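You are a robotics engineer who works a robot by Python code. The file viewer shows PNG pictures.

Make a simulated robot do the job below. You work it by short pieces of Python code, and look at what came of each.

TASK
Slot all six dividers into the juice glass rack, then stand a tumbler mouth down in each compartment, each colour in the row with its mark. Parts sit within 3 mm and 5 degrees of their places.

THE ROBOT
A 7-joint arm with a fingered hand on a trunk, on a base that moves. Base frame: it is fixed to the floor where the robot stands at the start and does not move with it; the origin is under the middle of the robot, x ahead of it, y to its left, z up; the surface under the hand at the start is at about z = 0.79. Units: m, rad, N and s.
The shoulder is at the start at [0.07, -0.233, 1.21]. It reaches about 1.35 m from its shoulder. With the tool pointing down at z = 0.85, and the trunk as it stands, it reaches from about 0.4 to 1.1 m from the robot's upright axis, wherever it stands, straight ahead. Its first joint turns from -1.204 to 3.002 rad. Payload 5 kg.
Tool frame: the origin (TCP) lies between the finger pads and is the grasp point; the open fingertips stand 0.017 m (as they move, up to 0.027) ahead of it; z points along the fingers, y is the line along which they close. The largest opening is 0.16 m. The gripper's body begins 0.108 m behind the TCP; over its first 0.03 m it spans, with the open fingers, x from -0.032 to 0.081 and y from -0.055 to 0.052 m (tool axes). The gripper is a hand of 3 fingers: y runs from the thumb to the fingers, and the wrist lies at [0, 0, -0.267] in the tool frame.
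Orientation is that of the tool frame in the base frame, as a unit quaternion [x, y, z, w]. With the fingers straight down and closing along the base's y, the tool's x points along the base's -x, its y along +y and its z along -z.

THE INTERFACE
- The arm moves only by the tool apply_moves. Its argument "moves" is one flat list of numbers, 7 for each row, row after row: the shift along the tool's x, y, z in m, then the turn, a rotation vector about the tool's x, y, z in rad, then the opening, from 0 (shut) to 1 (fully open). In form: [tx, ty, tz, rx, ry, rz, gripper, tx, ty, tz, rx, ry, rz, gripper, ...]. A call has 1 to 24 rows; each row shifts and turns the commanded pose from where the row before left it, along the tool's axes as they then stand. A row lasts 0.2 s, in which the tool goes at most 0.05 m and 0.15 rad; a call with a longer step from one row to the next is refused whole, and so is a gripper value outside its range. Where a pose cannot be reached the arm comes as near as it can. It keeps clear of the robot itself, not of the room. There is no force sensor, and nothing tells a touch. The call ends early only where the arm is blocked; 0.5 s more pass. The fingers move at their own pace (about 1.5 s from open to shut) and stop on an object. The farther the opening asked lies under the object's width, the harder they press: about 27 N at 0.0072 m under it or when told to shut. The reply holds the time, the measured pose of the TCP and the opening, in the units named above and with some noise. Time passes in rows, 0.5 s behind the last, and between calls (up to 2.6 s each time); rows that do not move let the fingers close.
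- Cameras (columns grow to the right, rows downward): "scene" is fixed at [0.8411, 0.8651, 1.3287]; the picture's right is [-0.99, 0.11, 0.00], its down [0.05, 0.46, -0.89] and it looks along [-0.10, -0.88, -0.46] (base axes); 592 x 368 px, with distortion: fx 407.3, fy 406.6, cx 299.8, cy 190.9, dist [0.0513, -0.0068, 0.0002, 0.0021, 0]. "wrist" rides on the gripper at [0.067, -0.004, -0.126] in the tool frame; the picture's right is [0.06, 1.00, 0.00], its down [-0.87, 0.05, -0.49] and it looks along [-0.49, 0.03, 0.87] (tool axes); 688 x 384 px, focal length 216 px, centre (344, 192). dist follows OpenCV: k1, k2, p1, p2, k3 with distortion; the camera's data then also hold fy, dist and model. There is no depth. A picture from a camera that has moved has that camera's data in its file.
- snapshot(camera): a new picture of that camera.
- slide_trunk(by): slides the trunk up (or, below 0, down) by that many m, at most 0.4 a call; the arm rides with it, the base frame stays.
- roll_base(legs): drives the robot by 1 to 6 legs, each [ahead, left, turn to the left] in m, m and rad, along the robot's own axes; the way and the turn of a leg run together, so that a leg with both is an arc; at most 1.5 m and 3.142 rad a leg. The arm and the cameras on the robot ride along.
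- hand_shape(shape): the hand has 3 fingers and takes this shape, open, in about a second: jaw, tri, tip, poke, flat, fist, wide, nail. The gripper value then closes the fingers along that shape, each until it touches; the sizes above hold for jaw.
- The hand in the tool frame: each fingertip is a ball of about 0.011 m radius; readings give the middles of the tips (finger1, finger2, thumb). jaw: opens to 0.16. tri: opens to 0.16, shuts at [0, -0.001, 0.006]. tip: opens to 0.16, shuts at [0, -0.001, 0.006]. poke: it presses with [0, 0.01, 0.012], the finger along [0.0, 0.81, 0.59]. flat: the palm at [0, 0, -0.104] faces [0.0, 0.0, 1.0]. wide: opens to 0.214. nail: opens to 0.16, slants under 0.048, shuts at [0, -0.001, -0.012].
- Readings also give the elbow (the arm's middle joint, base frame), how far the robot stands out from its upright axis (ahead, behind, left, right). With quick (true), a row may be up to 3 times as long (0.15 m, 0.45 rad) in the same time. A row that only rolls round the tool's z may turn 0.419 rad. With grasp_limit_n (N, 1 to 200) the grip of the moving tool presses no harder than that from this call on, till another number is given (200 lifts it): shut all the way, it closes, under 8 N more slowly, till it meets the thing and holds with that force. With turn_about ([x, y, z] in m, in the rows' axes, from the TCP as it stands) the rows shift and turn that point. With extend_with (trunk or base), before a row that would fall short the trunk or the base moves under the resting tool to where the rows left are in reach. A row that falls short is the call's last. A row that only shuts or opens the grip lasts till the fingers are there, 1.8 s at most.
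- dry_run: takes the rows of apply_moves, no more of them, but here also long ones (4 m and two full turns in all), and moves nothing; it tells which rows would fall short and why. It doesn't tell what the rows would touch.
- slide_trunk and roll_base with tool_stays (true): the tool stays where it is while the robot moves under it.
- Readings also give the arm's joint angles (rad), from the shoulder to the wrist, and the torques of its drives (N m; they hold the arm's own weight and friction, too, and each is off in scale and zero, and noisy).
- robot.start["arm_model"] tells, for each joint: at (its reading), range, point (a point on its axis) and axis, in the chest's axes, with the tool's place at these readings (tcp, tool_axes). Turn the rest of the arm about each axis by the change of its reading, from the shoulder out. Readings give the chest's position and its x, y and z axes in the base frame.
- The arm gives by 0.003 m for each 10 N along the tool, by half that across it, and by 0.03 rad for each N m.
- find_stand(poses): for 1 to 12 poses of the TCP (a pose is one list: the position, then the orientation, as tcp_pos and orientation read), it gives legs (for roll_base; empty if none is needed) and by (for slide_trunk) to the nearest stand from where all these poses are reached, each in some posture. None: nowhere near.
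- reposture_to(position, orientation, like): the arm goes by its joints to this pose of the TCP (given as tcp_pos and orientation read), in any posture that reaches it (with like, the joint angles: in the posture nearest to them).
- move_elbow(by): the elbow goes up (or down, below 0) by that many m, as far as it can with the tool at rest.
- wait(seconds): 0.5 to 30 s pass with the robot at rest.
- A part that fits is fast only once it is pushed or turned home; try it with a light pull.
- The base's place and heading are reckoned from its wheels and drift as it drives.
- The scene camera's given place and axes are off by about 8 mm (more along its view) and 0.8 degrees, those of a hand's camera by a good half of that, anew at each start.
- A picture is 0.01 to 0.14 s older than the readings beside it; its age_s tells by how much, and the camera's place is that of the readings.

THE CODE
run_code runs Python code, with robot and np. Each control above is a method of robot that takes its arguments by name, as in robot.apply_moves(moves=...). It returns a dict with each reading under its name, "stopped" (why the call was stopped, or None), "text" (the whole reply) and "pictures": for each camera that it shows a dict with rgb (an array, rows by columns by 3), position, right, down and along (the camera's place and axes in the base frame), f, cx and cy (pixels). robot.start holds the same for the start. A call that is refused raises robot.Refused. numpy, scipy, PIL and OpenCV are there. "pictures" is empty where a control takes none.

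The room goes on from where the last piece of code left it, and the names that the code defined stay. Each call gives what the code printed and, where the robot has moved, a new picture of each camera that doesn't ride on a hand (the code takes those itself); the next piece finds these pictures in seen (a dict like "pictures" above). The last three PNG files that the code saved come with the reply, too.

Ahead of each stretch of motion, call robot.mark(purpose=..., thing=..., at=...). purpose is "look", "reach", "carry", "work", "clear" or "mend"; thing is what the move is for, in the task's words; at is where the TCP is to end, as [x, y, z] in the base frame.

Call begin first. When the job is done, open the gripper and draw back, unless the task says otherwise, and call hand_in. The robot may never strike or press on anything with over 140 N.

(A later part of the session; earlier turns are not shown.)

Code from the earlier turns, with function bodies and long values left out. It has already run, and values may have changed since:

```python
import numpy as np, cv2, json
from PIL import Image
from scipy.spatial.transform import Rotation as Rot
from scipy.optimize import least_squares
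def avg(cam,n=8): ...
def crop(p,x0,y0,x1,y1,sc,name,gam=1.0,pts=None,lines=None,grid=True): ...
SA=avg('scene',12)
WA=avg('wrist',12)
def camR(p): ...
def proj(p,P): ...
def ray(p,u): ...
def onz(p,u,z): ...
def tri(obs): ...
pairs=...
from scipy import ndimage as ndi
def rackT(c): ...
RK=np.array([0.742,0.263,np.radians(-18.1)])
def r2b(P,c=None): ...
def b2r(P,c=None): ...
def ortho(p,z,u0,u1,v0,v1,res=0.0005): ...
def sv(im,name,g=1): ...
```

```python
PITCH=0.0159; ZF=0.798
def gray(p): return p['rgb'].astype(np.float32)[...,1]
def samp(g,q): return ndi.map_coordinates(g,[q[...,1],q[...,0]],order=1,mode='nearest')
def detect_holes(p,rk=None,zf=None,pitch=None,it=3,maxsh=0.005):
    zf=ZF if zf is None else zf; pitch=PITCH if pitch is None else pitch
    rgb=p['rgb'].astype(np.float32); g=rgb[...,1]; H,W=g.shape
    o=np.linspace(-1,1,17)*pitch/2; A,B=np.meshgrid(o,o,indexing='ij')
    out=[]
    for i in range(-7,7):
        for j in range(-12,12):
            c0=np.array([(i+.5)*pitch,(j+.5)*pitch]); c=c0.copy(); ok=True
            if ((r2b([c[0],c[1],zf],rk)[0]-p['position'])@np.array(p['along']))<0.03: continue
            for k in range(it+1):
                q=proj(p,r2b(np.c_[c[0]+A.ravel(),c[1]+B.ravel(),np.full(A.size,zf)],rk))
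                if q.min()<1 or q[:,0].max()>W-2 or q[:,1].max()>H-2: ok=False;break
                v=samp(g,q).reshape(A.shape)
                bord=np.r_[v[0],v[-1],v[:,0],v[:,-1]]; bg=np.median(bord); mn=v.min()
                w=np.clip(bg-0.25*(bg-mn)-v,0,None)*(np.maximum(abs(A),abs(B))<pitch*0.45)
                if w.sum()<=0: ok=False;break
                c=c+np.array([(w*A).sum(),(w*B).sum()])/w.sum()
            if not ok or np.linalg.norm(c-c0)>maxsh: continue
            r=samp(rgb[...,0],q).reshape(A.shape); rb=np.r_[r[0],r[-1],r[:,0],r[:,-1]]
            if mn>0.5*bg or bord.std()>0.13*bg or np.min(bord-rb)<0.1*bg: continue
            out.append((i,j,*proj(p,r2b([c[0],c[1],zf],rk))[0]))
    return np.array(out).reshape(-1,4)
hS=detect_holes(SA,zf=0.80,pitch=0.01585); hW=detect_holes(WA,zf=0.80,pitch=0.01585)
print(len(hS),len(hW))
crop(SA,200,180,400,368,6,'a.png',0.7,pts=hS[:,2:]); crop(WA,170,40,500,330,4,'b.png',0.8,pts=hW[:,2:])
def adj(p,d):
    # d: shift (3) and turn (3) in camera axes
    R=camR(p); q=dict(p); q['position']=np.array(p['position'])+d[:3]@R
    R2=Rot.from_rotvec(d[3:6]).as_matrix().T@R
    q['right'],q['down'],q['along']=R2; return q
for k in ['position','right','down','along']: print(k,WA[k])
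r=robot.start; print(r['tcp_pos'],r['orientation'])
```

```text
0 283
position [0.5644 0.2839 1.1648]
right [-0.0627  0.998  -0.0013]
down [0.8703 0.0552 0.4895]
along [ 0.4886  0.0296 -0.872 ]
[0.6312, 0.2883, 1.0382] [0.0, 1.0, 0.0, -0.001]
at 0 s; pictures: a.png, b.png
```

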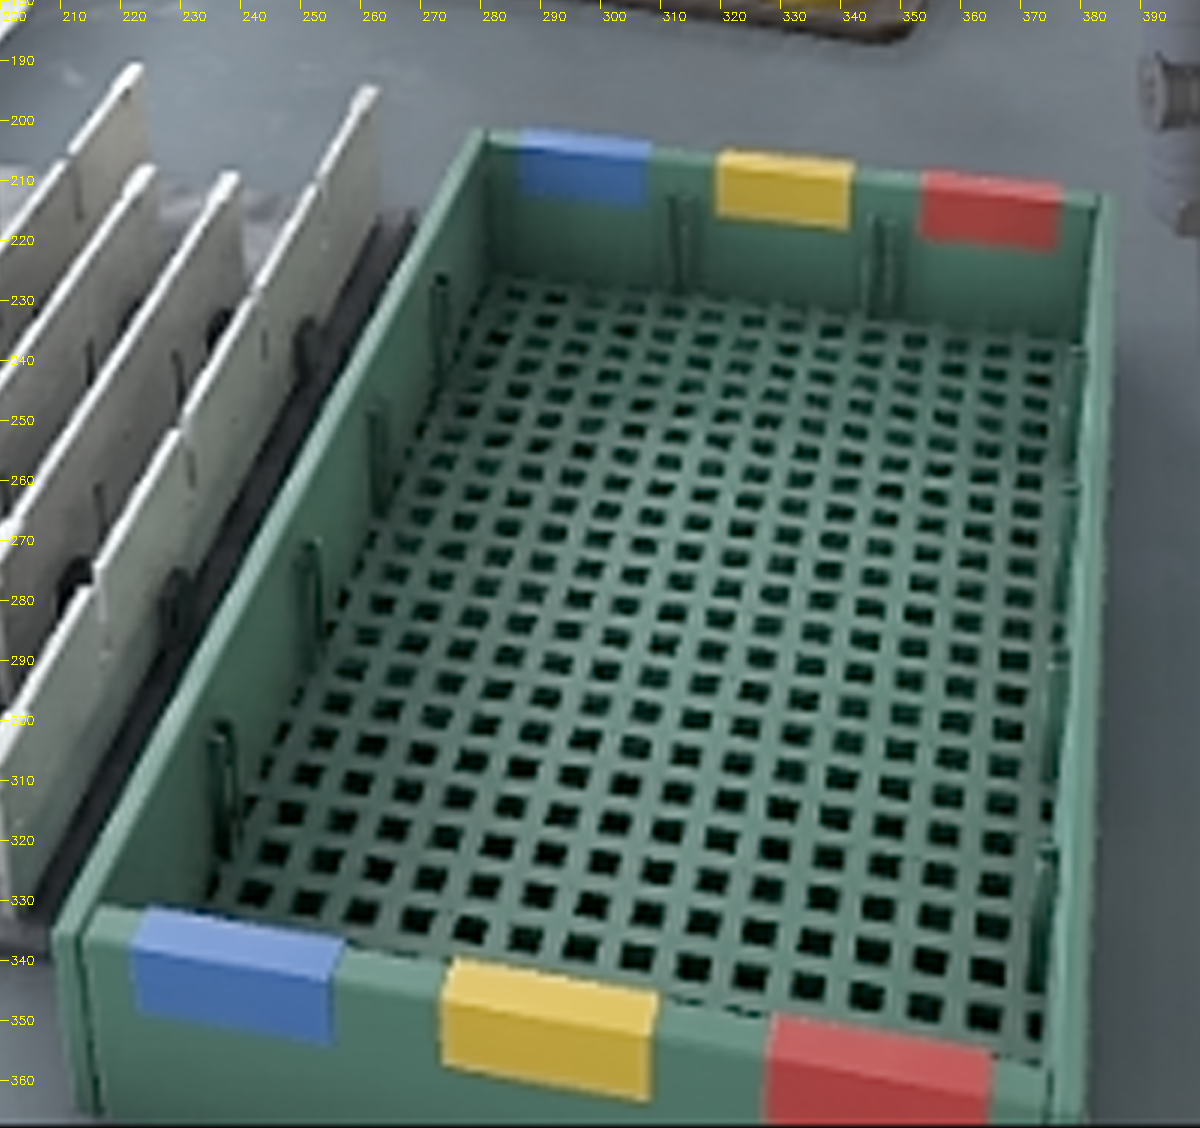

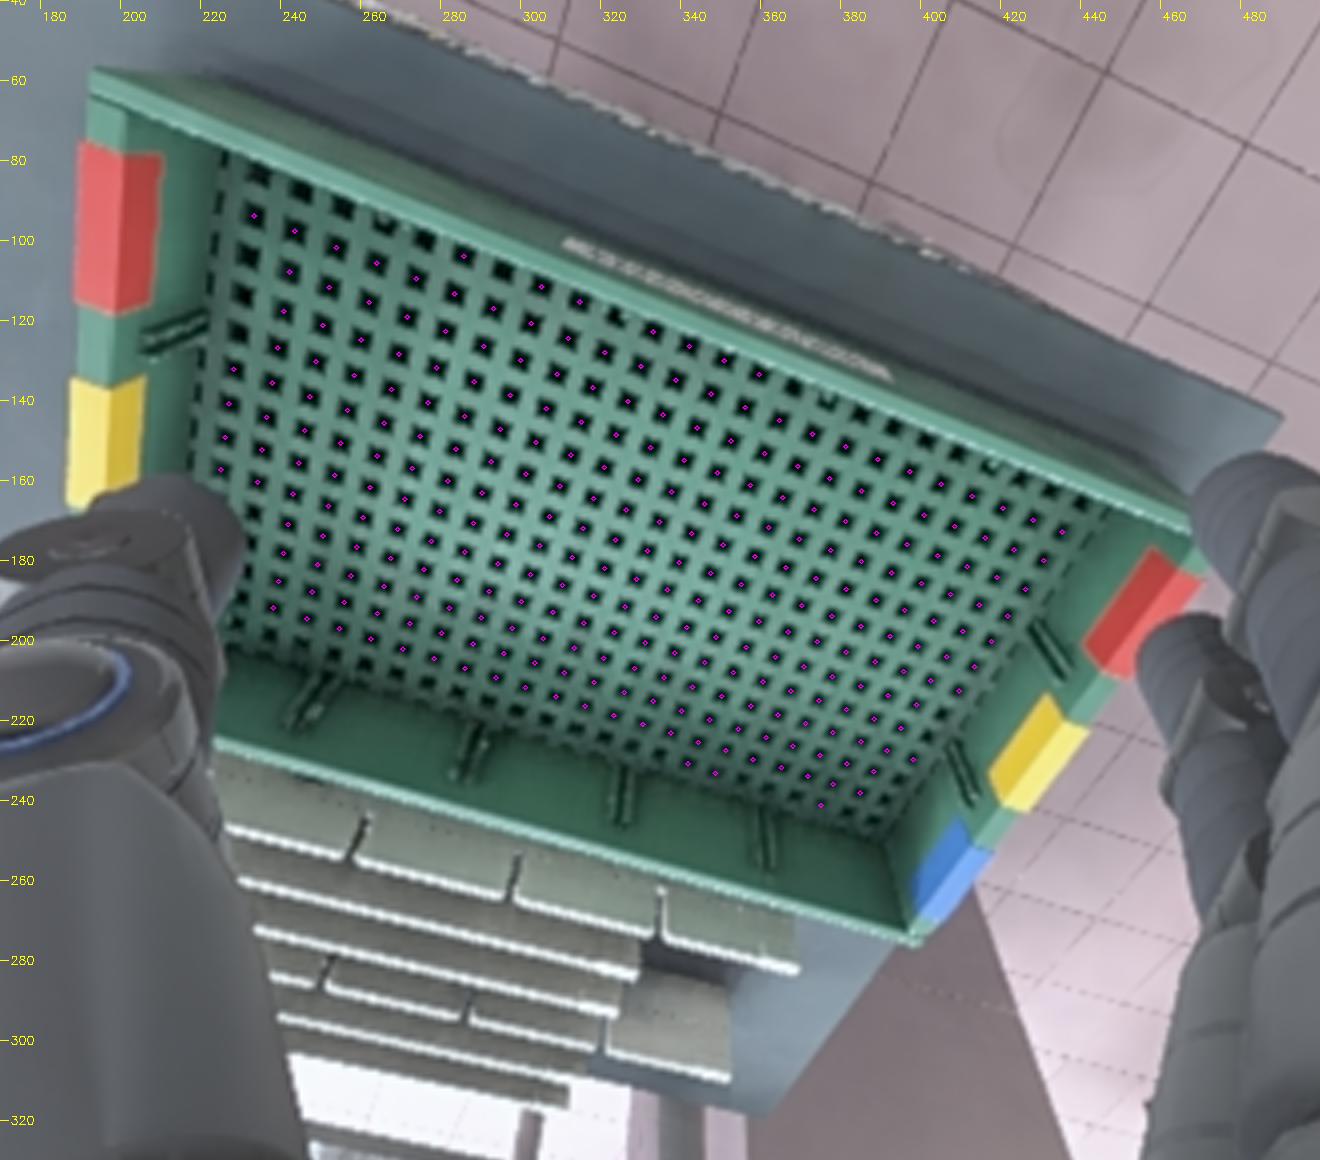

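```python
hS=detect_holes(SA,zf=0.795,pitch=0.016); print(len(hS))
# mark corners in the rack frame: params: P (cell pitch), mw (mark half width), vin, vout, zt, zb
markobs=[ # cam, col(-1 red,0 yel,1 blue), side(-1,1), end(-1,1), kind, px
('S',-1,-1,-1,'out',(376.8,210.6)),('S',-1,1,-1,'out',(353.7,208.3)),('S',0,-1,-1,'out',(342.3,207)),('S',0,1,-1,'out',(319.8,204.8)),('S',1,-1,-1,'out',(308.5,203.8)),('S',1,1,-1,'out',(286.8,201.7)),
('S',-1,-1,-1,'in',(376.6,213.2)),('S',-1,1,-1,'in',(353.5,210.8)),('S',0,-1,-1,'in',(342.2,209.6)),('S',0,1,-1,'in',(319.2,207.3)),('S',1,-1,-1,'in',(308.3,206.2)),('S',1,1,-1,'in',(286.3,204)),
('S',-1,-1,1,'in',(365.3,355)),('S',-1,1,1,'in',(328.6,349)),('S',0,-1,1,'in',(309.4,345.5)),('S',0,1,1,'in',(275.3,339.7)),('S',1,-1,1,'in',(257.2,336.7)),('S',1,1,1,'in',(224.7,331.2)),
('S',-1,-1,1,'out',(365,361.3)),('S',-1,1,1,'out',(327.6,354.5)),('S',0,-1,1,'out',(308.6,351.3)),('S',0,1,1,'out',(273.2,345.3)),('S',1,-1,1,'out',(255.6,342)),('S',1,1,1,'out',(221.7,336.3)),
('W',-1,-1,-1,'out',(190,75.1)),('W',-1,1,-1,'out',(188.4,115.1)),('W',0,-1,-1,'out',(187.8,134.4)),('W',-1,-1,-1,'in',(200.7,78.9)),('W',-1,1,-1,'in',(198.9,118.9)),('W',0,-1,-1,'in',(197.8,137.1)),
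('W',-1,-1,1,'in',(464.4,182.2)),('W',-1,1,1,'in',(446.2,207.8)),('W',0,-1,1,'in',(436,220)),('W',0,1,1,'in',(420.7,241.1)),('W',1,-1,1,'in',(412.7,251.1)),('W',1,1,1,'in',(399.6,268.9)),
('W',-1,-1,1,'out',(471.3,185.1)),('W',-1,1,1,'out',(452.7,210.2)),('W',0,-1,1,'out',(442.4,222.7)),('W',0,1,1,'out',(426.7,243.3)),('W',1,-1,1,'out',(418.2,252.9)),('W',1,1,1,'out',(404.4,271.1))]
def res0(x):
    dS,dW,rk,zf,pi,P,mw,vin,vout,zt,ou,ov=x[:6],x[6:12],x[12:15],*x[15:]
    s=adj(SA,dS); w=adj(WA,dW); r=[]
    for p,h in((s,hS),(w,hW)):
        r.append((proj(p,r2b(np.c_[(h[:,0]+.5)*pi+ou,(h[:,1]+.5)*pi+ov,np.full(len(h),zf)],rk))-h[:,2:]).ravel()/0.25)
    for c,col,sd,e,k,u in markobs:
        r.append((proj(s if c=='S' else w,r2b([col*P+sd*mw,e*(vin if k=='in' else vout),zt],rk))[0]-u)/0.4)
    r+= [dS[:3]/[.005,.005,.008],dS[3:]/.008,dW[:3]/.003,dW[3:]/.005]
    return np.concatenate(r)
x0=np.r_[np.zeros(12),RK,0.795,0.016,0.078,0.025,0.195,0.207,0.866,0,0]
f=least_squares(res0,x0,loss='soft_l1',x_scale=0.001); x=f.x
print(x[:6],x[6:12],x[12:15],np.degrees(x[14]),x[15:]); r=res0(x); print(r[:2*len(hS)].std()*.25,r[2*len(hS):2*len(hS)+2*len(hW)].std()*.25,r[-12-2*len(markobs):-12].std()*.4)
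print(np.sqrt(np.diag(np.linalg.inv(f.jac.T@f.jac))))
```

```text
261
[ 0.0023 -0.0066 -0.0044 -0.0061 -0.0059 -0.0029] [ 0.0001 -0.0001  0.0021  0.0037 -0.0022  0.0031] [ 0.7432  0.2604 -0.3148] -18.037679446014362 [0.7931 0.0161 0.0789 0.0258 0.195  0.2062 0.8654 0.0031 0.0011]
0.08193764482785629 0.09190965573302476 0.773166427355705
[0.0041 0.0039 0.0089 0.0006 0.0043 0.0023 0.0029 0.0029 0.0037 0.0011 0.0025 0.0042 0.0035 0.0031 0.0048 0.0066 0.0002 0.0012 0.0004 0.0028 0.003
 0.0057 0.0002 0.0003]
at 0 s; pictures: none, as the robot has not moved
```

```python
hS=detect_holes(SA,zf=0.804,pitch=0.0157); print(len(hS))
x0=np.r_[np.zeros(12),RK,0.804,0.0157,0.078,0.025,0.195,0.207,0.866,0,0]
f=least_squares(res0,x0,loss='soft_l1',x_scale=0.001); x=f.x
print(x[:6],x[6:12],x[12:15],np.degrees(x[14]),x[15:]); r=res0(x); print(r[:2*len(hS)].std()*.25,r[2*len(hS):2*len(hS)+2*len(hW)].std()*.25,r[-12-2*len(markobs):-12].std()*.4)
print(np.sqrt(np.diag(np.linalg.inv(f.jac.T@f.jac))))
print((r[-12-2*len(markobs):-12]*.4).reshape(-1,2).round(1).tolist())
```

```text
240
[ 0.0025 -0.0035 -0.0038 -0.0058 -0.0053 -0.0032] [-0.0001  0.0001  0.0016  0.0014 -0.0033  0.0027] [ 0.7432  0.2605 -0.3149] -18.043316273507408 [ 0.8028  0.0157  0.0783  0.0257  0.1958  0.2075  0.863  -0.0002 -0.    ]
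0.07613188391502843 0.08680175954333391 0.39806291013991135
[0.0041 0.0034 0.0084 0.0007 0.0042 0.0023 0.0029 0.0028 0.0032 0.001  0.0024 0.0041 0.0034 0.0031 0.0047 0.0059 0.0002 0.0011 0.0004 0.0027 0.0029
 0.0052 0.0002 0.0002]
[[0.1, 0.1], [0.4, 0.0], [-0.0, 0.1], [0.4, -0.0], [0.3, -0.2], [0.6, -0.3], [0.1, 0.1], [0.1, 0.1], [-0.5, 0.0], [0.2, -0.0], [-0.5, -0.2], [-0.1, -0.2], [0.1, -0.1], [0.2, -0.5], [0.7, -0.3], [0.1, -0.4], [0.4, -0.4], [-0.1, -0.3], [-0.2, 0.6], [0.0, 0.7], [-0.0, 0.5], [0.1, 0.4], [-0.4, 0.6], [-0.0, 0.6], [0.6, -0.3], [0.6, 0.4], [0.5, -0.0], [-0.1, -0.2], [-0.7, -0.1], [-0.7, 0.4], [-0.0, 0.3], [-0.9, 0.3], [0.2, 0.4], [-0.2, 0.4], [0.3, 0.5], [0.2, 0.3], [-0.7, -0.2], [-1.5, 0.1], [-0.4, -0.3], [-0.7, -0.1], [0.2, 0.4], [0.6, -0.4]]
at 0 s; pictures: none, as the robot has not moved
```

```python
DS=x[:6].copy(); DW=x[6:12].copy(); RK=x[12:15].copy(); ZF=x[15]; PITCH=x[16]
s=adj(SA,DS); w=adj(WA,DW)
for k,(a,b) in pairs.items():
    if 'end' in k:
        X,e=tri([(s,a),(w,b)]); print(k,b2r(X)[0],e)
def onplane(p,u,axis,val):
    d=ray(p,u); R,t=rackT(RK); o=b2r(p['position'])[0]; d=d@R
    return o+d*((val-o[axis])/d[:,axis])[:,None]
print('L1 bottom near',onplane(s,(202.3,333),0,0.161),'top',onplane(s,(198,307.3),0,0.161))
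for z in (0.862,0.864):
  print(z,'far ends',b2r(onz(s,[(261.7,194.6),(238.3,208.7),(224.3,207.6),(222.5,190.7),(197,204.6),(183.7,203.6)],z)))
  print('near ends',b2r(onz(s,[(198,307.3),(198.3,273.3),(180.3,271.8),(139.5,299.3),(146,267),(129,265.6)],z)))
tops={'a1':(337.5,146.3),'a2':(344.7,135.8),'a3':(348.5,126.2),'a4':(356.3,118.3),'a5':(361,110.7),
'b1':(306.3,142.7),'b2':(315.1,132.5),'b3':(323,123.8),'b4':(331,116.7),'b5':(336.3,108.5),
'c1':(276.7,139.3),'c2':(284.6,129.8),'c3':(296.6,120.9),'c4':(304.6,113.2),'c5':(313.2,106.2)}
for z in (0.885,0.895):
    print(z)
    for k,u in tops.items(): print(k,b2r(onz(s,u,z))[0],end='; ')
print()
print('bottom front',b2r(onz(s,[(335.5,181),(305.7,176.8),(277.3,172.7)],0.795)))
print('bottom sides',b2r(onz(s,[(325.5,176),(347,177.5),(295.8,172),(316.6,173.3)],0.795)))
print('top sides',b2r(onz(s,[(328.7,146),(346.3,146.6),(297.7,142.4),(315,143)],0.89)))
print('wrist bottom',b2r(onz(w,[(38,99),(46,149),(52.5,190)],0.795)))
sv(np.vstack([ortho(s,0.863,.11,.36,-.26,.2,.0004),ortho(w,0.863,.11,.36,-.26,.2,.0004)]),'b.png',1)
```

```text
L1end [0.164  0.1574 0.8617] [array([0.1, 0.1]), array([-0. ,  0.1])]
S1end [0.198  0.0805 0.8636] [array([0.2, 0.2]), array([-0.1,  0.2])]
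S2end [0.2323 0.0813 0.8619] [array([0.2, 0.3]), array([-0.1,  0.2])]
L2end [0.2645 0.1601 0.8622] [array([0.2, 0.3]), array([-0.1,  0.3])]
S3end [0.2978 0.0828 0.8623] [array([0.5, 0.8]), array([-0.4,  0.8])]
S4end [0.3321 0.0825 0.8593] [array([0.6, 1.1]), array([-0.5,  1. ])]
L1 bottom near [[0.161  0.1611 0.81  ]] top [[0.161  0.1627 0.8675]]
0.862 far ends [[ 0.1735 -0.2293  0.862 ]
 [ 0.2064 -0.1528  0.862 ]
 [ 0.2395 -0.151   0.862 ]
 [ 0.2744 -0.2289  0.862 ]
 [ 0.3066 -0.1512  0.862 ]
 [ 0.3388 -0.1492  0.862 ]]
near ends [[0.164  0.1575 0.862 ]
 [0.1992 0.079  0.862 ]
 [0.2325 0.0815 0.862 ]
 [0.2654 0.1593 0.862 ]
 [0.2997 0.0812 0.862 ]
 [0.3321 0.0836 0.862 ]]
0.864 far ends [[ 0.1724 -0.2257  0.864 ]
 [ 0.2051 -0.1496  0.864 ]
 [ 0.2381 -0.1478  0.864 ]
 [ 0.2728 -0.2253  0.864 ]
 [ 0.3049 -0.1479  0.864 ]
 [ 0.337  -0.146   0.864 ]]
near ends [[0.1629 0.1594 0.864 ]
 [0.1979 0.0812 0.864 ]
 [0.2311 0.0837 0.864 ]
 [0.2638 0.1612 0.864 ]
 [0.298  0.0834 0.864 ]
 [0.3303 0.0858 0.864 ]]
0.885
a1 [ 0.0266 -0.5261  0.885 ]; a2 [ 0.0157 -0.62    0.885 ]; a3 [ 0.0135 -0.7154  0.885 ]; a4 [-0.0046 -0.8066  0.885 ]; a5 [-0.0138 -0.9021  0.885 ]; b1 [ 0.123  -0.5362  0.885 ]; b2 [ 0.1127 -0.6314  0.885 ]; b3 [ 0.1014 -0.7231  0.885 ]; b4 [ 0.0858 -0.8072  0.885 ]; b5 [ 0.0803 -0.9124  0.885 ]; c1 [ 0.2184 -0.5459  0.885 ]; c2 [ 0.2155 -0.6366  0.885 ]; c3 [ 0.1966 -0.7355  0.885 ]; c4 [ 0.1869 -0.8294  0.885 ]; c5 [ 0.172  -0.9253  0.885 ]; 0.895
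a1 [ 0.0238 -0.5008  0.895 ]; a2 [ 0.0132 -0.5927  0.895 ]; a3 [ 0.0111 -0.6859  0.895 ]; a4 [-0.0067 -0.7751  0.895 ]; a5 [-0.0156 -0.8685  0.895 ]; b1 [ 0.1181 -0.5107  0.895 ]; b2 [ 0.108  -0.6038  0.895 ]; b3 [ 0.097  -0.6934  0.895 ]; b4 [ 0.0817 -0.7757  0.895 ]; b5 [ 0.0764 -0.8786  0.895 ]; c1 [ 0.2114 -0.5202  0.895 ]; c2 [ 0.2085 -0.6088  0.895 ]; c3 [ 0.19   -0.7056  0.895 ]; c4 [ 0.1805 -0.7974  0.895 ]; c5 [ 0.166  -0.8911  0.895 ]; 
bottom front [[ 0.0221 -0.475   0.795 ]
 [ 0.1141 -0.4849  0.795 ]
 [ 0.2057 -0.4953  0.795 ]]
bottom sides [[ 0.0562 -0.5028  0.795 ]
 [-0.0087 -0.5057  0.795 ]
 [ 0.1508 -0.5121  0.795 ]
 [ 0.086  -0.5161  0.795 ]]
top sides [[ 0.0509 -0.5106  0.89  ]
 [-0.0003 -0.5163  0.89  ]
 [ 0.1464 -0.5206  0.89  ]
 [ 0.0946 -0.5263  0.89  ]]
wrist bottom [[ 0.0364 -0.471   0.795 ]
 [ 0.128  -0.4809  0.795 ]
 [ 0.2209 -0.491   0.795 ]]
at 0 s; pictures: b.png
```

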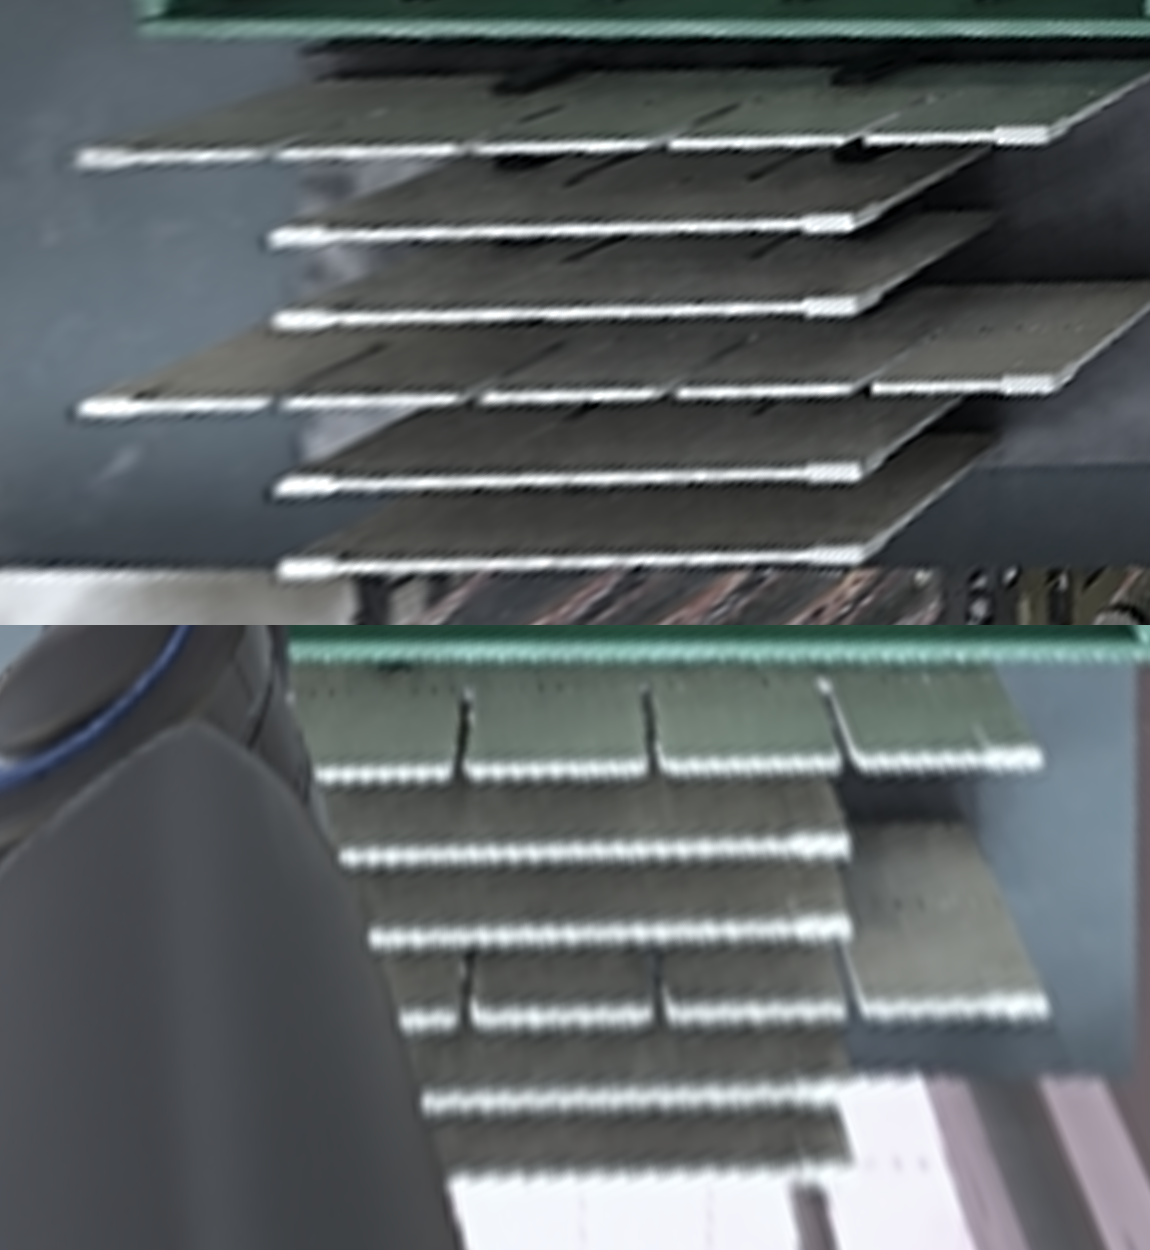

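```python
def Rdown(th): return np.array([[np.cos(th),np.sin(th),0],[np.sin(th),-np.cos(th),0],[0,0,-1.]])
def yawof(R): return np.arctan2(R[1,0],R[0,0])
CMD={'p':np.array(robot.start['tcp_pos'],float),'R':Rdown(np.pi),'g':1.0}
LAST=robot.start; LOG=[]
def meas(r=None):
    r=LAST if r is None else r
    return np.array(r['tcp_pos']),Rot.from_quat(r['orientation']).as_matrix()
def rows_from(poses,start=None):
    p,R=(CMD['p'],CMD['R']) if start is None else start; out=[]
    for q,Q,g in poses:
        out+= list(R.T@(np.array(q)-p))+list(Rot.from_matrix(R.T@Q).as_rotvec())+[float(np.clip(g,0,1))]
        p,R=np.array(q),Q
    return [float(v) for v in out]
def plan(wps,vmax=0.046,wmax=0.14,rad=0.04,ease=(1.5,2.0),start=None):
    # wps: list of (pos,R,g[,speed]); rounded corners, eased ends
    p0,R0,g0=(CMD['p'],CMD['R'],CMD['g']) if start is None else start
    P=[np.array(p0,float)]+[np.array(w[0],float) for w in wps]
    RV=[np.zeros(3)]+[Rot.from_matrix(R0.T@w[1]).as_rotvec() for w in wps]
    G=[g0]+[w[2] for w in wps]; V=[None]+[(w[3] if len(w)>3 else vmax) for w in wps]
    X=[np.r_[P[i],RV[i],G[i],0] for i in range(len(P))]
    pts=[]; vs=[]
    n=len(X); cur=X[0]
    for i in range(1,n):
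        if i<n-1:
            l1=np.linalg.norm(P[i]-P[i-1])+1e-9; l2=np.linalg.norm(P[i+1]-P[i])+1e-9
            rr=rad[i-1] if isinstance(rad,(list,tuple)) else rad
            a=X[i]+(X[i-1]-X[i])*min(rr/l1,0.5); b=X[i]+(X[i+1]-X[i])*min(rr/l2,0.5)
        else: a=X[i]
        for t in np.linspace(0,1,60,endpoint=False): pts.append(cur+(a-cur)*t); vs.append(V[i])
        if i<n-1:
            for t in np.linspace(0,1,40,endpoint=False): pts.append((1-t)**2*a+2*t*(1-t)*X[i]+t*t*b); vs.append(V[i]*(1-t)+V[i+1]*t)
            cur=b
    pts.append(X[-1]); pts=np.array(pts); d=np.diff(pts,axis=0)
    dt=np.maximum(np.linalg.norm(d[:,:3],axis=1)/np.array(vs),np.linalg.norm(d[:,3:6],axis=1)/wmax)+1e-7
    s=np.r_[0,np.cumsum(dt)]; S=s[-1]
    N=max(1,int(np.ceil(S+(ease[0]+ease[1])/2)))
    tt=np.linspace(0,N,N*50+1); v=np.minimum(1,np.minimum(tt/max(ease[0],1e-6),(N-tt)/max(ease[1],1e-6)))
    cs=np.r_[0,np.cumsum((v[1:]+v[:-1])/2)]; cs=cs/cs[-1]*S
    out=[]
    for k in range(1,N+1):
        y=np.array([np.interp(cs[k*50],s,pts[:,j]) for j in range(7)])
        out.append((y[:3],R0@Rot.from_rotvec(y[3:6]).as_matrix(),y[6]))
    return out
def show(r):
    p,R=meas(r); e=Rot.from_matrix(R@CMD['R'].T).as_rotvec()
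    print('t',r['time'],'stop',r['stopped'],'tcp',p,'rack',b2r(p)[0],'err mm',((p-CMD['p'])*1e3).round(1),'mrad',(e*1e3).round(1),'w',r['gripper_width'],'\n  q',r['joint angles'],'tq',r['joint torques'],'base',r['robot x, y, heading'])
def run(poses,quiet=False,**kw):
    global LAST
    for k in range(0,len(poses),24):
        ch=poses[k:k+24]
        r=robot.apply_moves(moves=rows_from(ch),**kw); LAST=r
        CMD['p'],CMD['R'],CMD['g']=np.array(ch[-1][0],float),ch[-1][1],ch[-1][2]
        LOG.append((dict(CMD),{a:b for a,b in r.items() if a!='pictures'}))
        if r['stopped']:
            print(r['text']); show(r); raise RuntimeError('stopped: '+str(r['stopped']))
    if not quiet: show(r)
    return r
def dry(poses):
    print(robot.dry_run(moves=rows_from(poses))['text'])
YAW=RK[2]
th=YAW-np.pi/2+0.0245
hov=r2b([0.1687,-0.036,0.915])[0]
ps=plan([(hov+[-0.03,0.01,0.05],Rdown(th-0.2),0.12),(hov,Rdown(th),0.08)],rad=0.05)
print(len(ps)); dry(ps)
for u,z in ((0.336,0.85),(0.336,0.96)):
    dry([(r2b([u,-0.036,z])[0],Rdown(th),0.1)])
```

```text
11
every row is in reach
fingertips at the last pose, as now bent (base frame): [[0.801, 0.186, 0.909], [0.809, 0.214, 0.909], [0.979, 0.148, 0.911]]
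would fall short: row 1 (row 1: joint 3 at its end (1 is at the shoulder); short by 0.034 m and 0.087 rad; another posture of the arm reaches the last pose; with extend_with the robot looks for a place from which the rows are in reach)
fingertips at the last pose, as now bent (base frame): [[0.96, 0.134, 0.844], [0.968, 0.163, 0.844], [1.138, 0.096, 0.846]]
would fall short: row 1 (row 1: joint 3 at its end (1 is at the shoulder); short by 0.043 m and 0.122 rad; another posture of the arm reaches the last pose; with extend_with the robot looks for a place from which the rows are in reach)
fingertips at the last pose, as now bent (base frame): [[0.96, 0.134, 0.954], [0.968, 0.163, 0.954], [1.138, 0.096, 0.956]]
at 0 s; pictures: scene
```

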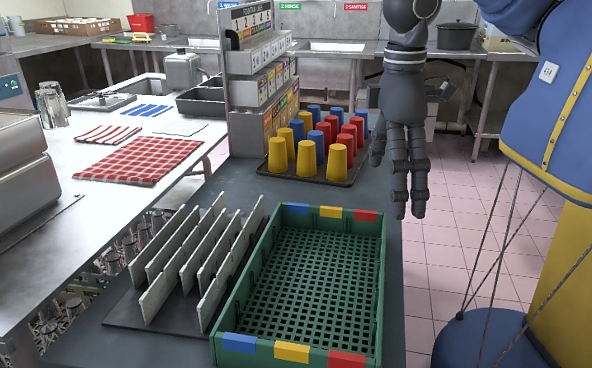

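```python
AM=robot.start['arm_model']; Q0=np.array(AM['at']); AX=np.array(AM['axis']); PT=np.array(AM['point']); RNG=np.array(AM['range'])
def fk(q,chest=None,full=False):
    cp=np.array(robot.start['chest position']) if chest is None else np.array(chest); CA=np.array(robot.start['chest axes']).T
    R=np.eye(3); t=np.zeros(3); J=[]
    for i in range(7):
        J.append((cp+CA@(R@PT[i]+t),CA@R@AX[i]))
        Ri=Rot.from_rotvec(AX[i]/np.linalg.norm(AX[i])*(q[i]-Q0[i])).as_matrix()
        t=t+R@(PT[i]-Ri@PT[i]); R=R@Ri
    p=cp+CA@(R@np.array(AM['tcp'])+t); Rt=CA@R@np.array(AM['tool_axes']).T
    return (p,Rt,J) if full else (p,Rt)
print(fk(Q0))
def ik(p,R,q0,chest=None,wq=0.002):
    def f(q):
        a,B=fk(q,chest); return np.r_[a-p,0.3*Rot.from_matrix(B@R.T).as_rotvec(),wq*(q-q0)]
    r=least_squares(f,np.clip(q0,RNG[:,0]+.051,RNG[:,1]-.051),bounds=(RNG[:,0]+.05,RNG[:,1]-.05)); return r.x,np.linalg.norm(r.fun[:6])
def pose7(p,R): return [float(v) for v in np.r_[p,Rot.from_matrix(R).as_quat()]]
keys={'L1':(r2b([0.169,-0.036,0.85])[0],th),'S4':(r2b([0.336,-0.034,0.85])[0],th),'S4up':(r2b([0.336,-0.034,0.95])[0],th),
'rackS':(r2b([0,0.117,0.85])[0],YAW+np.pi),'rackS2':(r2b([0,-0.117,0.85])[0],YAW+np.pi),
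'a5':(r2b([-0.015,-0.87,0.87])[0],YAW+np.pi),'c5':(r2b([0.17,-0.89,0.87])[0],YAW+np.pi),'c5up':(r2b([0.17,-0.89,1.02])[0],YAW+np.pi),'c1':(r2b([0.21,-0.52,0.87])[0],YAW+np.pi),'cell':(r2b([-.078,.156,0.88])[0],YAW+np.pi)}
for dz in (0,-0.1,-0.2,0.1):
    print('trunk',dz)
    for k,(p,t_) in keys.items():
        q,e=ik(p,Rdown(t_),Q0,np.array(robot.start['chest position'])+[0,0,dz]); print(' ',k,q.round(2),round(e,4),fk(q,np.array(robot.start['chest position'])+[0,0,dz],True)[2][3][0].round(2))
print(robot.find_stand(poses=[pose7(p,Rdown(t_)) for p,t_ in keys.values()])['text'])
```

```text
(array([0.627 , 0.2888, 1.0417]), array([[-1.    , -0.0003,  0.0035],
       [-0.0003,  1.    , -0.0007],
       [-0.0035, -0.0007, -1.    ]]))
trunk 0
  L1 [ 2.   -0.23 -2.52  1.19 -0.66  0.74  0.29] 0.0 [ 0.58 -0.09  1.41]
  S4 [ 1.68 -0.32 -2.52  0.39 -1.12  0.91 -0.38] 0.0177 [ 0.6  -0.04  1.24]
  S4up [ 1.8  -0.31 -2.52  0.44 -1.18  0.99 -0.41] 0.0207 [ 0.59 -0.04  1.3 ]
  rackS [ 1.71 -0.35 -1.85  0.93 -1.39  0.3   1.61] 0.0002 [ 0.58 -0.01  1.27]
  rackS2 [ 1.88  0.07 -2.    1.68 -1.14  0.27  1.92] 0.0 [ 0.61 -0.24  1.37]
  a5 [ 2.41  1.43 -2.52  2.21 -1.42  0.03  1.04] 0.0571 [ 0.16 -0.79  1.26]
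  c5 [ 2.19  1.31 -2.3   1.8  -1.42  0.12  0.76] 0.0 [ 0.23 -0.77  1.29]
  c5up [ 2.54  1.2  -2.52  1.79 -1.42  0.29  0.78] 0.0462 [ 0.22 -0.75  1.38]
  c1 [ 2.03  0.69 -2.25  1.77 -1.14  0.27  1.33] 0.0 [ 0.49 -0.57  1.39]
  cell [ 1.7  -0.35 -1.71  1.06 -1.42  0.19  1.74] 0.0202 [ 0.58 -0.    1.27]
trunk -0.1
  L1 [ 2.13 -0.22 -2.5   1.21 -0.67  0.84  0.29] 0.0 [ 0.55 -0.09  1.37]
  S4 [ 1.8  -0.31 -2.52  0.44 -1.18  0.99 -0.41] 0.0207 [ 0.59 -0.04  1.2 ]
  S4up [ 1.92 -0.3  -2.52  0.48 -1.22  1.05 -0.42] 0.03 [ 0.58 -0.05  1.26]
  rackS [ 1.85 -0.35 -1.85  0.95 -1.42  0.44  1.61] 0.001 [ 0.57 -0.01  1.24]
  rackS2 [ 2.    0.09 -1.93  1.69 -1.21  0.38  1.91] 0.0 [ 0.59 -0.25  1.33]
  a5 [ 2.54  1.31 -2.52  2.22 -1.42  0.19  1.14] 0.1059 [ 0.19 -0.77  1.23]
  c5 [ 2.48  1.23 -2.52  1.8  -1.42  0.25  0.77] 0.0221 [ 0.22 -0.75  1.26]
  c5up [ 2.65  1.15 -2.52  1.76 -1.42  0.37  0.79] 0.088 [ 0.22 -0.74  1.31]
  c1 [ 2.14  0.7  -2.2   1.76 -1.25  0.37  1.3 ] 0.0 [ 0.46 -0.57  1.33]
  cell [ 1.87 -0.35 -1.73  1.08 -1.42  0.37  1.76] 0.0213 [ 0.56 -0.    1.26]
trunk -0.2
  L1 [ 2.24 -0.23 -2.52  1.19 -0.67  0.98  0.28] 0.0 [ 0.51 -0.09  1.32]
  S4 [ 1.92 -0.3  -2.52  0.48 -1.22  1.05 -0.42] 0.03 [ 0.58 -0.05  1.16]
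  S4up [ 2.04 -0.28 -2.52  0.52 -1.23  1.11 -0.42] 0.0455 [ 0.56 -0.06  1.22]
  rackS [ 2.01 -0.35 -1.89  0.95 -1.42  0.6   1.6 ] 0.0065 [ 0.54 -0.01  1.22]
  rackS2 [ 2.11  0.1  -1.87  1.66 -1.28  0.51  1.86] 0.0 [ 0.56 -0.25  1.29]
  a5 [ 2.72  1.18 -2.52  2.26 -1.42  0.37  1.24] 0.1397 [ 0.19 -0.74  1.21]
  c5 [ 2.59  1.18 -2.52  1.77 -1.42  0.33  0.78] 0.0681 [ 0.22 -0.74  1.19]
  c5up [ 2.76  1.09 -2.52  1.72 -1.42  0.45  0.8 ] 0.1221 [ 0.2  -0.72  1.26]
  c1 [ 2.25  0.68 -2.17  1.72 -1.36  0.49  1.25] 0.0 [ 0.44 -0.56  1.28]
  cell [ 2.03 -0.35 -1.75  1.06 -1.42  0.53  1.75] 0.0257 [ 0.53 -0.01  1.23]
trunk 0.1
  L1 [ 1.86 -0.23 -2.52  1.13 -0.69  0.64  0.25] 0.0 [ 0.6  -0.08  1.43]
  S4 [ 1.55 -0.32 -2.52  0.34 -1.05  0.84 -0.35] 0.0216 [ 0.6  -0.04  1.27]
  S4up [ 1.68 -0.32 -2.52  0.39 -1.12  0.91 -0.38] 0.0177 [ 0.6  -0.04  1.34]
  rackS [ 1.51 -0.35 -1.74  0.84 -1.42  0.06  1.52] 0.0016 [ 0.58 -0.01  1.27]
  rackS2 [ 1.77  0.04 -2.07  1.64 -1.07  0.17  1.9 ] 0.0 [ 0.63 -0.22  1.4 ]
  a5 [ 1.87  1.56 -2.07  2.21 -1.41 -0.12  0.95] 0.0 [ 0.11 -0.79  1.3 ]
  c5 [ 2.02  1.29 -2.32  1.77 -1.24  0.06  0.76] 0.0 [ 0.25 -0.77  1.37]
  c5up [ 2.41  1.26 -2.49  1.81 -1.42  0.2   0.77] 0.0 [ 0.22 -0.76  1.44]
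  c1 [ 1.91  0.67 -2.29  1.73 -1.03  0.18  1.33] 0.0 [ 0.51 -0.56  1.44]
  cell [ 1.52 -0.35 -1.68  1.01 -1.42  0.01  1.68] 0.0215 [ 0.58 -0.    1.28]
legs: [[0.15, 0.15, 0.0]]
by: 0.0
at 0 s; pictures: scene
```

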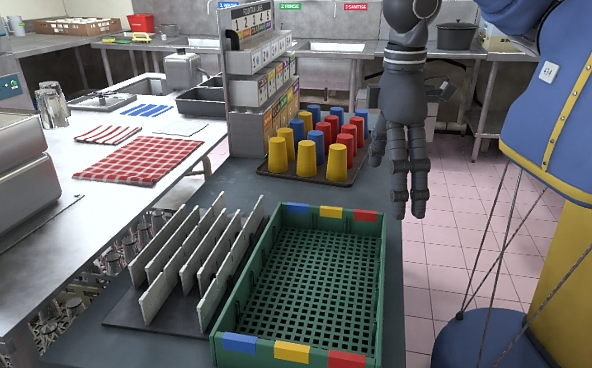

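```python
import time
CP0=np.array(robot.start['chest position']); CA0=np.array(robot.start['chest axes']).T
AXn=AX/np.linalg.norm(AX,axis=1,keepdims=True); TA=np.array(AM['tool_axes']).T; TP=np.array(AM['tcp'])
def rod(a,t):
    K=np.array([[0,-a[2],a[1]],[a[2],0,-a[0]],[-a[1],a[0],0]]); return np.eye(3)+np.sin(t)*K+(1-np.cos(t))*K@K
def fkc(q):
    R=np.eye(3); t=np.zeros(3); O=[];A=[]
    for i in range(7):
        O.append(R@PT[i]+t); A.append(R@AXn[i]); Ri=rod(AXn[i],q[i]-Q0[i]); t=t+R@(PT[i]-Ri@PT[i]); R=R@Ri
    p=R@TP+t; O=np.array(O);A=np.array(A)
    return p,R@TA,np.vstack([np.cross(A,p-O).T,A.T]),O
def ikm(p,R,q0,n=60):
    q=q0.copy()
    for k in range(n):
        a,B,J,O=fkc(q); e=np.r_[p-a,Rot.from_matrix(R@B.T).as_rotvec()]
        lo=np.maximum(q-RNG[:,0],0.02); hi=np.maximum(RNG[:,1]-q,0.02)
        g=1/lo**2-1/hi**2
        Jp=J.T@np.linalg.inv(J@J.T+1e-4*np.eye(6)); N=np.eye(7)-Jp@J
        dn=N@g*0.01; dn*=min(1,0.05/(np.linalg.norm(dn)+1e-9))*(k<n-5)
        dq=Jp@e; dq*=min(1,0.3/(np.linalg.norm(dq)+1e-9)); q=np.clip(q+dq+dn,RNG[:,0],RNG[:,1])
    m=np.minimum(q-RNG[:,0],RNG[:,1]-q)
    return q,(m.min() if np.linalg.norm(e)<1e-3 else -np.linalg.norm(e))
def tochest(p,R,b,dz):
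    Rb=rod([0,0,1],b[2]); return Rb.T@(p-[b[0],b[1],0])-CP0-[0,0,dz],Rb.T@R
keys['cellup']=(r2b([-.078,.156,1.0])[0],YAW+np.pi); keys['cellfar']=(r2b([.078,.156,0.88])[0],YAW+np.pi); keys['a5up']=(r2b([-0.015,-0.87,1.02])[0],YAW+np.pi); keys['a1up']=(r2b([0.02,-0.5,1.02])[0],YAW+np.pi)
print('table edge',b2r(onz(w,[(300,60),(400,101),(491,144)],0.79)),b2r(onz(s,[(402,250),(406,360)],0.79)))
print('robot',b2r([0,0,0]))
t0=time.time(); res=[]
for bu in (-0.62,-0.56):
  for bv in (-0.40,-0.30,-0.2,-0.1):
    for hd in (-0.3,0,0.3):
      for dz in (0,0.12,0.24):
        b=np.r_[r2b([bu,bv,0])[0][:2],hd]
        ms=[ikm(*tochest(p,Rdown(t_),b,dz),Q0,30)[1] for p,t_ in keys.values()]
        res.append((min(ms),bu,bv,hd,dz,np.round(ms,2)))
res.sort(key=lambda r:-r[0]); print(list(keys))
for r in res[:14]: print(r)
print(time.time()-t0)
```

```text
table edge [[-0.1659 -0.0998  0.79  ]
 [-0.1702  0.065   0.79  ]
 [-0.1666  0.248   0.79  ]] [[-0.1666 -0.171   0.79  ]
 [-0.1685  0.1279  0.79  ]]
robot [[-0.626  -0.4778  0.    ]]
['L1', 'S4', 'S4up', 'rackS', 'rackS2', 'a5', 'c5', 'c5up', 'c1', 'cell', 'cellup', 'cellfar', 'a5up', 'a1up']
(np.float64(0.180191965062922), -0.56, -0.1, 0.3, 0.24, array([0.4 , 0.42, 0.33, 0.38, 0.24, 0.31, 0.42, 0.19, 0.4 , 0.38, 0.28, 0.39, 0.22, 0.18]))
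(np.float64(0.14554955997347596), -0.62, -0.1, 0.3, 0.24, array([0.4 , 0.42, 0.33, 0.39, 0.34, 0.41, 0.39, 0.16, 0.4 , 0.38, 0.36, 0.39, 0.24, 0.15]))
(np.float64(0.13013984617161567), -0.62, -0.1, -0.3, 0.24, array([0.42, 0.34, 0.36, 0.35, 0.4 , 0.38, 0.39, 0.23, 0.39, 0.27, 0.27, 0.28, 0.13, 0.26]))
(np.float64(0.11020361158188957), -0.62, -0.2, -0.3, 0.24, array([0.38, 0.11, 0.19, 0.19, 0.4 , 0.37, 0.39, 0.24, 0.39, 0.13, 0.13, 0.12, 0.14, 0.3 ]))
(np.float64(0.08869912547832648), -0.56, -0.2, 0.3, 0.24, array([0.41, 0.42, 0.35, 0.4 , 0.32, 0.31, 0.42, 0.17, 0.39, 0.39, 0.4 , 0.4 , 0.22, 0.09]))
(np.float64(0.08436973744917475), -0.62, -0.4, 0.3, 0.24, array([0.42, 0.39, 0.35, 0.39, 0.4 , 0.46, 0.4 , 0.08, 0.36, 0.38, 0.38, 0.37, 0.2 , 0.15]))
(np.float64(0.0797029874783115), -0.62, -0.2, 0, 0.24, array([0.42, 0.41, 0.36, 0.4 , 0.39, 0.4 , 0.39, 0.08, 0.37, 0.39, 0.41, 0.39, 0.08, 0.17]))
(np.float64(0.07635636239638544), -0.56, -0.2, -0.3, 0.24, array([0.41, 0.27, 0.3 , 0.19, 0.4 , 0.37, 0.38, 0.22, 0.39, 0.12, 0.11, 0.14, 0.08, 0.29]))
(np.float64(0.07476979724386301), -0.62, -0.2, 0.3, 0.24, array([0.41, 0.42, 0.35, 0.4 , 0.37, 0.41, 0.41, 0.14, 0.38, 0.4 , 0.39, 0.39, 0.23, 0.07]))
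(np.float64(0.06224835258981831), -0.62, -0.1, 0, 0.24, array([0.42, 0.42, 0.37, 0.4 , 0.38, 0.4 , 0.41, 0.09, 0.37, 0.4 , 0.42, 0.4 , 0.09, 0.06]))
(np.float64(0.05428131826146165), -0.56, -0.1, 0.3, 0.12, array([0.3 , 0.32, 0.26, 0.35, 0.08, 0.24, 0.23, 0.08, 0.12, 0.28, 0.21, 0.36, 0.11, 0.05]))
(np.float64(0.05224446613973921), -0.62, -0.3, 0, 0.24, array([0.42, 0.38, 0.35, 0.34, 0.4 , 0.4 , 0.38, 0.1 , 0.38, 0.26, 0.26, 0.27, 0.05, 0.24]))
(np.float64(0.05134916468868922), -0.56, -0.1, -0.3, 0.24, array([0.42, 0.41, 0.38, 0.34, 0.4 , 0.38, 0.39, 0.21, 0.39, 0.24, 0.25, 0.29, 0.05, 0.24]))
(np.float64(0.048002063766695136), -0.56, -0.4, 0, 0.24, array([0.4 , 0.28, 0.34, 0.17, 0.4 , 0.39, 0.37, 0.08, 0.38, 0.09, 0.09, 0.09, 0.05, 0.16]))
33.45127558708191
at 0 s; pictures: none, as the robot has not moved
```

```python
res=[]
for bu,bv in ((-0.626,-0.478),(-0.626,-0.36),(-0.626,-0.25),(-0.66,-0.25),(-0.66,-0.15)):
    for hd in (0,0.15,0.3,0.45):
      for dz in (0.22,0.30):
        b=np.r_[r2b([bu,bv,0])[0][:2],hd]
        ms=[ikm(*tochest(p,Rdown(t_),b,dz),Q0,80)[1] for p,t_ in keys.values()]
        res.append((round(min(ms),2),bu,bv,hd,dz,np.round(ms,2)))
res.sort(key=lambda r:-r[0]); print(list(keys))
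for r in res[:40]: print(r)
```

```text
['L1', 'S4', 'S4up', 'rackS', 'rackS2', 'a5', 'c5', 'c5up', 'c1', 'cell', 'cellup', 'cellfar', 'a5up', 'a1up']
(np.float64(0.36), -0.66, -0.15, 0.3, 0.3, array([0.42, 0.42, 0.36, 0.41, 0.4 , 0.64, 0.78, 0.57, 0.48, 0.4 , 0.38, 0.4 , 0.48, 0.37]))
(np.float64(0.31), -0.66, -0.15, 0.15, 0.22, array([0.39, 0.37, 0.34, 0.4 , 0.37, 0.69, 0.38, 0.46, 0.31, 0.4 , 0.4 , 0.39, 0.5 , 0.34]))
(np.float64(0.31), -0.66, -0.15, 0.3, 0.22, array([0.37, 0.37, 0.32, 0.39, 0.35, 0.57, 0.62, 0.62, 0.33, 0.39, 0.38, 0.38, 0.38, 0.31]))
(np.float64(0.29), -0.66, -0.15, 0.45, 0.22, array([0.36, 0.37, 0.3 , 0.37, 0.33, 0.48, 0.67, 0.53, 0.51, 0.37, 0.35, 0.37, 0.29, 0.29]))
(np.float64(0.28), -0.66, -0.25, 0.45, 0.3, array([0.42, 0.42, 0.36, 0.41, 0.4 , 0.55, 0.72, 0.59, 0.54, 0.4 , 0.38, 0.4 , 0.38, 0.28]))
(np.float64(0.27), -0.66, -0.25, 0.3, 0.3, array([0.42, 0.41, 0.36, 0.41, 0.4 , 0.7 , 0.71, 0.54, 0.43, 0.4 , 0.39, 0.4 , 0.48, 0.27]))
(np.float64(0.25), -0.626, -0.36, 0.15, 0.3, array([0.41, 0.39, 0.35, 0.37, 0.41, 0.59, 0.5 , 0.25, 0.4 , 0.32, 0.33, 0.33, 0.42, 0.25]))
(np.float64(0.24), -0.626, -0.25, 0.3, 0.3, array([0.42, 0.41, 0.37, 0.41, 0.4 , 0.68, 0.76, 0.6 , 0.44, 0.4 , 0.4 , 0.4 , 0.44, 0.24]))
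(np.float64(0.24), -0.66, -0.25, 0.3, 0.22, array([0.38, 0.37, 0.33, 0.39, 0.37, 0.58, 0.57, 0.59, 0.3 , 0.39, 0.39, 0.38, 0.37, 0.24]))
(np.float64(0.22), -0.66, -0.25, 0, 0.3, array([0.41, 0.3 , 0.34, 0.38, 0.41, 0.57, 0.43, 0.22, 0.41, 0.35, 0.35, 0.35, 0.38, 0.26]))
(np.float64(0.22), -0.66, -0.15, 0, 0.3, array([0.42, 0.39, 0.36, 0.4 , 0.41, 0.61, 0.44, 0.22, 0.41, 0.39, 0.4 , 0.39, 0.44, 0.22]))
(np.float64(0.21), -0.626, -0.25, 0.45, 0.3, array([0.42, 0.42, 0.36, 0.41, 0.4 , 0.52, 0.67, 0.55, 0.57, 0.4 , 0.38, 0.4 , 0.36, 0.21]))
(np.float64(0.21), -0.66, -0.25, 0.45, 0.22, array([0.37, 0.37, 0.31, 0.39, 0.35, 0.48, 0.68, 0.49, 0.4 , 0.38, 0.37, 0.38, 0.26, 0.21]))
(np.float64(0.2), -0.626, -0.478, 0.45, 0.3, array([0.41, 0.41, 0.35, 0.39, 0.41, 0.43, 0.77, 0.61, 0.41, 0.38, 0.37, 0.37, 0.27, 0.2 ]))
(np.float64(0.2), -0.66, -0.25, 0.15, 0.3, array([0.42, 0.39, 0.36, 0.4 , 0.41, 0.76, 0.51, 0.24, 0.41, 0.39, 0.4 , 0.39, 0.61, 0.2 ]))
(np.float64(0.2), -0.66, -0.15, 0.15, 0.3, array([0.42, 0.41, 0.37, 0.41, 0.4 , 0.8 , 0.54, 0.25, 0.42, 0.4 , 0.4 , 0.4 , 0.61, 0.2 ]))
(np.float64(0.19), -0.626, -0.478, 0.3, 0.22, array([0.38, 0.31, 0.31, 0.36, 0.39, 0.35, 0.44, 0.51, 0.33, 0.3 , 0.31, 0.29, 0.21, 0.19]))
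(np.float64(0.19), -0.626, -0.36, 0.15, 0.22, array([0.39, 0.35, 0.33, 0.38, 0.39, 0.49, 0.36, 0.44, 0.34, 0.33, 0.33, 0.35, 0.36, 0.19]))
(np.float64(0.19), -0.626, -0.36, 0.3, 0.3, array([0.42, 0.4 , 0.36, 0.4 , 0.41, 0.57, 0.68, 0.53, 0.41, 0.39, 0.39, 0.38, 0.41, 0.19]))
(np.float64(0.19), -0.626, -0.25, 0, 0.3, array([0.41, 0.38, 0.36, 0.38, 0.41, 0.61, 0.44, 0.19, 0.4 , 0.34, 0.34, 0.36, 0.45, 0.25]))
(np.float64(0.19), -0.66, -0.15, 0.45, 0.3, array([0.42, 0.42, 0.35, 0.41, 0.41, 0.31, 0.19, 0.62, 0.64, 0.39, 0.36, 0.4 , 0.39, 0.35]))
(np.float64(0.18), -0.626, -0.36, 0.45, 0.3, array([0.42, 0.41, 0.36, 0.41, 0.4 , 0.57, 0.76, 0.56, 0.47, 0.4 , 0.39, 0.39, 0.37, 0.18]))
(np.float64(0.18), -0.626, -0.25, 0.15, 0.3, array([0.42, 0.4 , 0.37, 0.4 , 0.4 , 0.73, 0.55, 0.33, 0.41, 0.39, 0.4 , 0.39, 0.58, 0.18]))
(np.float64(0.17), -0.626, -0.25, 0.3, 0.22, array([0.39, 0.38, 0.33, 0.39, 0.36, 0.55, 0.63, 0.56, 0.31, 0.4 , 0.4 , 0.39, 0.33, 0.17]))
(np.float64(0.15), -0.626, -0.25, 0.45, 0.22, array([0.37, 0.37, 0.32, 0.39, 0.35, 0.47, 0.63, 0.45, 0.44, 0.39, 0.38, 0.38, 0.24, 0.15]))
(np.float64(0.11), -0.626, -0.478, 0.45, 0.22, array([0.39, 0.36, 0.32, 0.38, 0.39, 0.34, 0.65, 0.5 , 0.31, 0.37, 0.37, 0.36, 0.21, 0.11]))
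(np.float64(0.11), -0.626, -0.36, 0.45, 0.22, array([0.38, 0.37, 0.33, 0.39, 0.37, 0.48, 0.65, 0.45, 0.32, 0.39, 0.38, 0.38, 0.24, 0.11]))
(np.float64(0.11), -0.66, -0.25, 0, 0.22, array([0.39, 0.35, 0.32, 0.38, 0.39, 0.43, 0.32, 0.11, 0.35, 0.35, 0.36, 0.36, 0.5 , 0.2 ]))
(np.float64(0.1), -0.626, -0.36, 0, 0.22, array([0.38, 0.24, 0.31, 0.24, 0.4 , 0.39, 0.31, 0.1 , 0.36, 0.17, 0.18, 0.16, 0.39, 0.27]))
(np.float64(0.1), -0.66, -0.15, 0, 0.22, array([0.39, 0.37, 0.34, 0.4 , 0.38, 0.47, 0.32, 0.1 , 0.34, 0.4 , 0.41, 0.39, 0.53, 0.12]))
(np.float64(0.09), -0.66, -0.25, 0.15, 0.22, array([0.39, 0.36, 0.33, 0.4 , 0.38, 0.64, 0.36, 0.44, 0.33, 0.39, 0.4 , 0.38, 0.5 , 0.09]))
(np.float64(0.07), -0.626, -0.36, 0.3, 0.22, array([0.39, 0.37, 0.33, 0.39, 0.38, 0.48, 0.55, 0.57, 0.31, 0.39, 0.39, 0.38, 0.36, 0.07]))
(np.float64(0.07), -0.626, -0.25, 0.15, 0.22, array([0.39, 0.37, 0.34, 0.4 , 0.38, 0.65, 0.41, 0.49, 0.32, 0.39, 0.41, 0.39, 0.47, 0.07]))
(np.float64(0.06), -0.626, -0.25, 0, 0.22, array([0.4 , 0.36, 0.34, 0.38, 0.39, 0.48, 0.31, 0.06, 0.35, 0.34, 0.34, 0.37, 0.53, 0.19]))
(np.float64(0.01), -0.626, -0.478, 0.3, 0.3, array([0.4 , 0.01, 0.34, 0.36, 0.41, 0.44, 0.58, 0.4 , 0.4 , 0.28, 0.3 , 0.24, 0.27, 0.26]))
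(np.float64(-0.11), -0.626, -0.36, 0, 0.3, array([ 0.39, -0.11,  0.26,  0.23,  0.4 ,  0.54,  0.42,  0.21,  0.41,  0.16,  0.17,  0.13,  0.32,  0.3 ]))
(np.float64(-0.21), -0.626, -0.478, 0.15, 0.22, array([ 0.37, -0.21,  0.05,  0.19,  0.4 ,  0.37,  0.31,  0.  ,  0.36,  0.12,  0.14,  0.03,  0.23,  0.26]))
(np.float64(-0.5), -0.626, -0.478, 0.15, 0.3, array([ 0.38, -0.5 , -0.15,  0.16,  0.4 ,  0.47,  0.45,  0.17,  0.4 ,  0.1 ,  0.13, -0.06,  0.3 ,  0.31]))
(np.float64(-0.63), -0.626, -0.478, 0, 0.22, array([ 0.25, -0.63, -0.37, -0.  ,  0.39,  0.3 ,  0.32,  0.16,  0.37, -0.09, -0.05, -0.26, -0.01,  0.33]))
(np.float64(-0.68), -0.626, -0.478, 0, 0.3, array([ 0.2 , -0.68, -0.56, -0.06,  0.38,  0.45,  0.41,  0.24,  0.41, -0.14, -0.07, -0.38,  0.16,  0.35]))
at 0 s; pictures: none, as the robot has not moved
```

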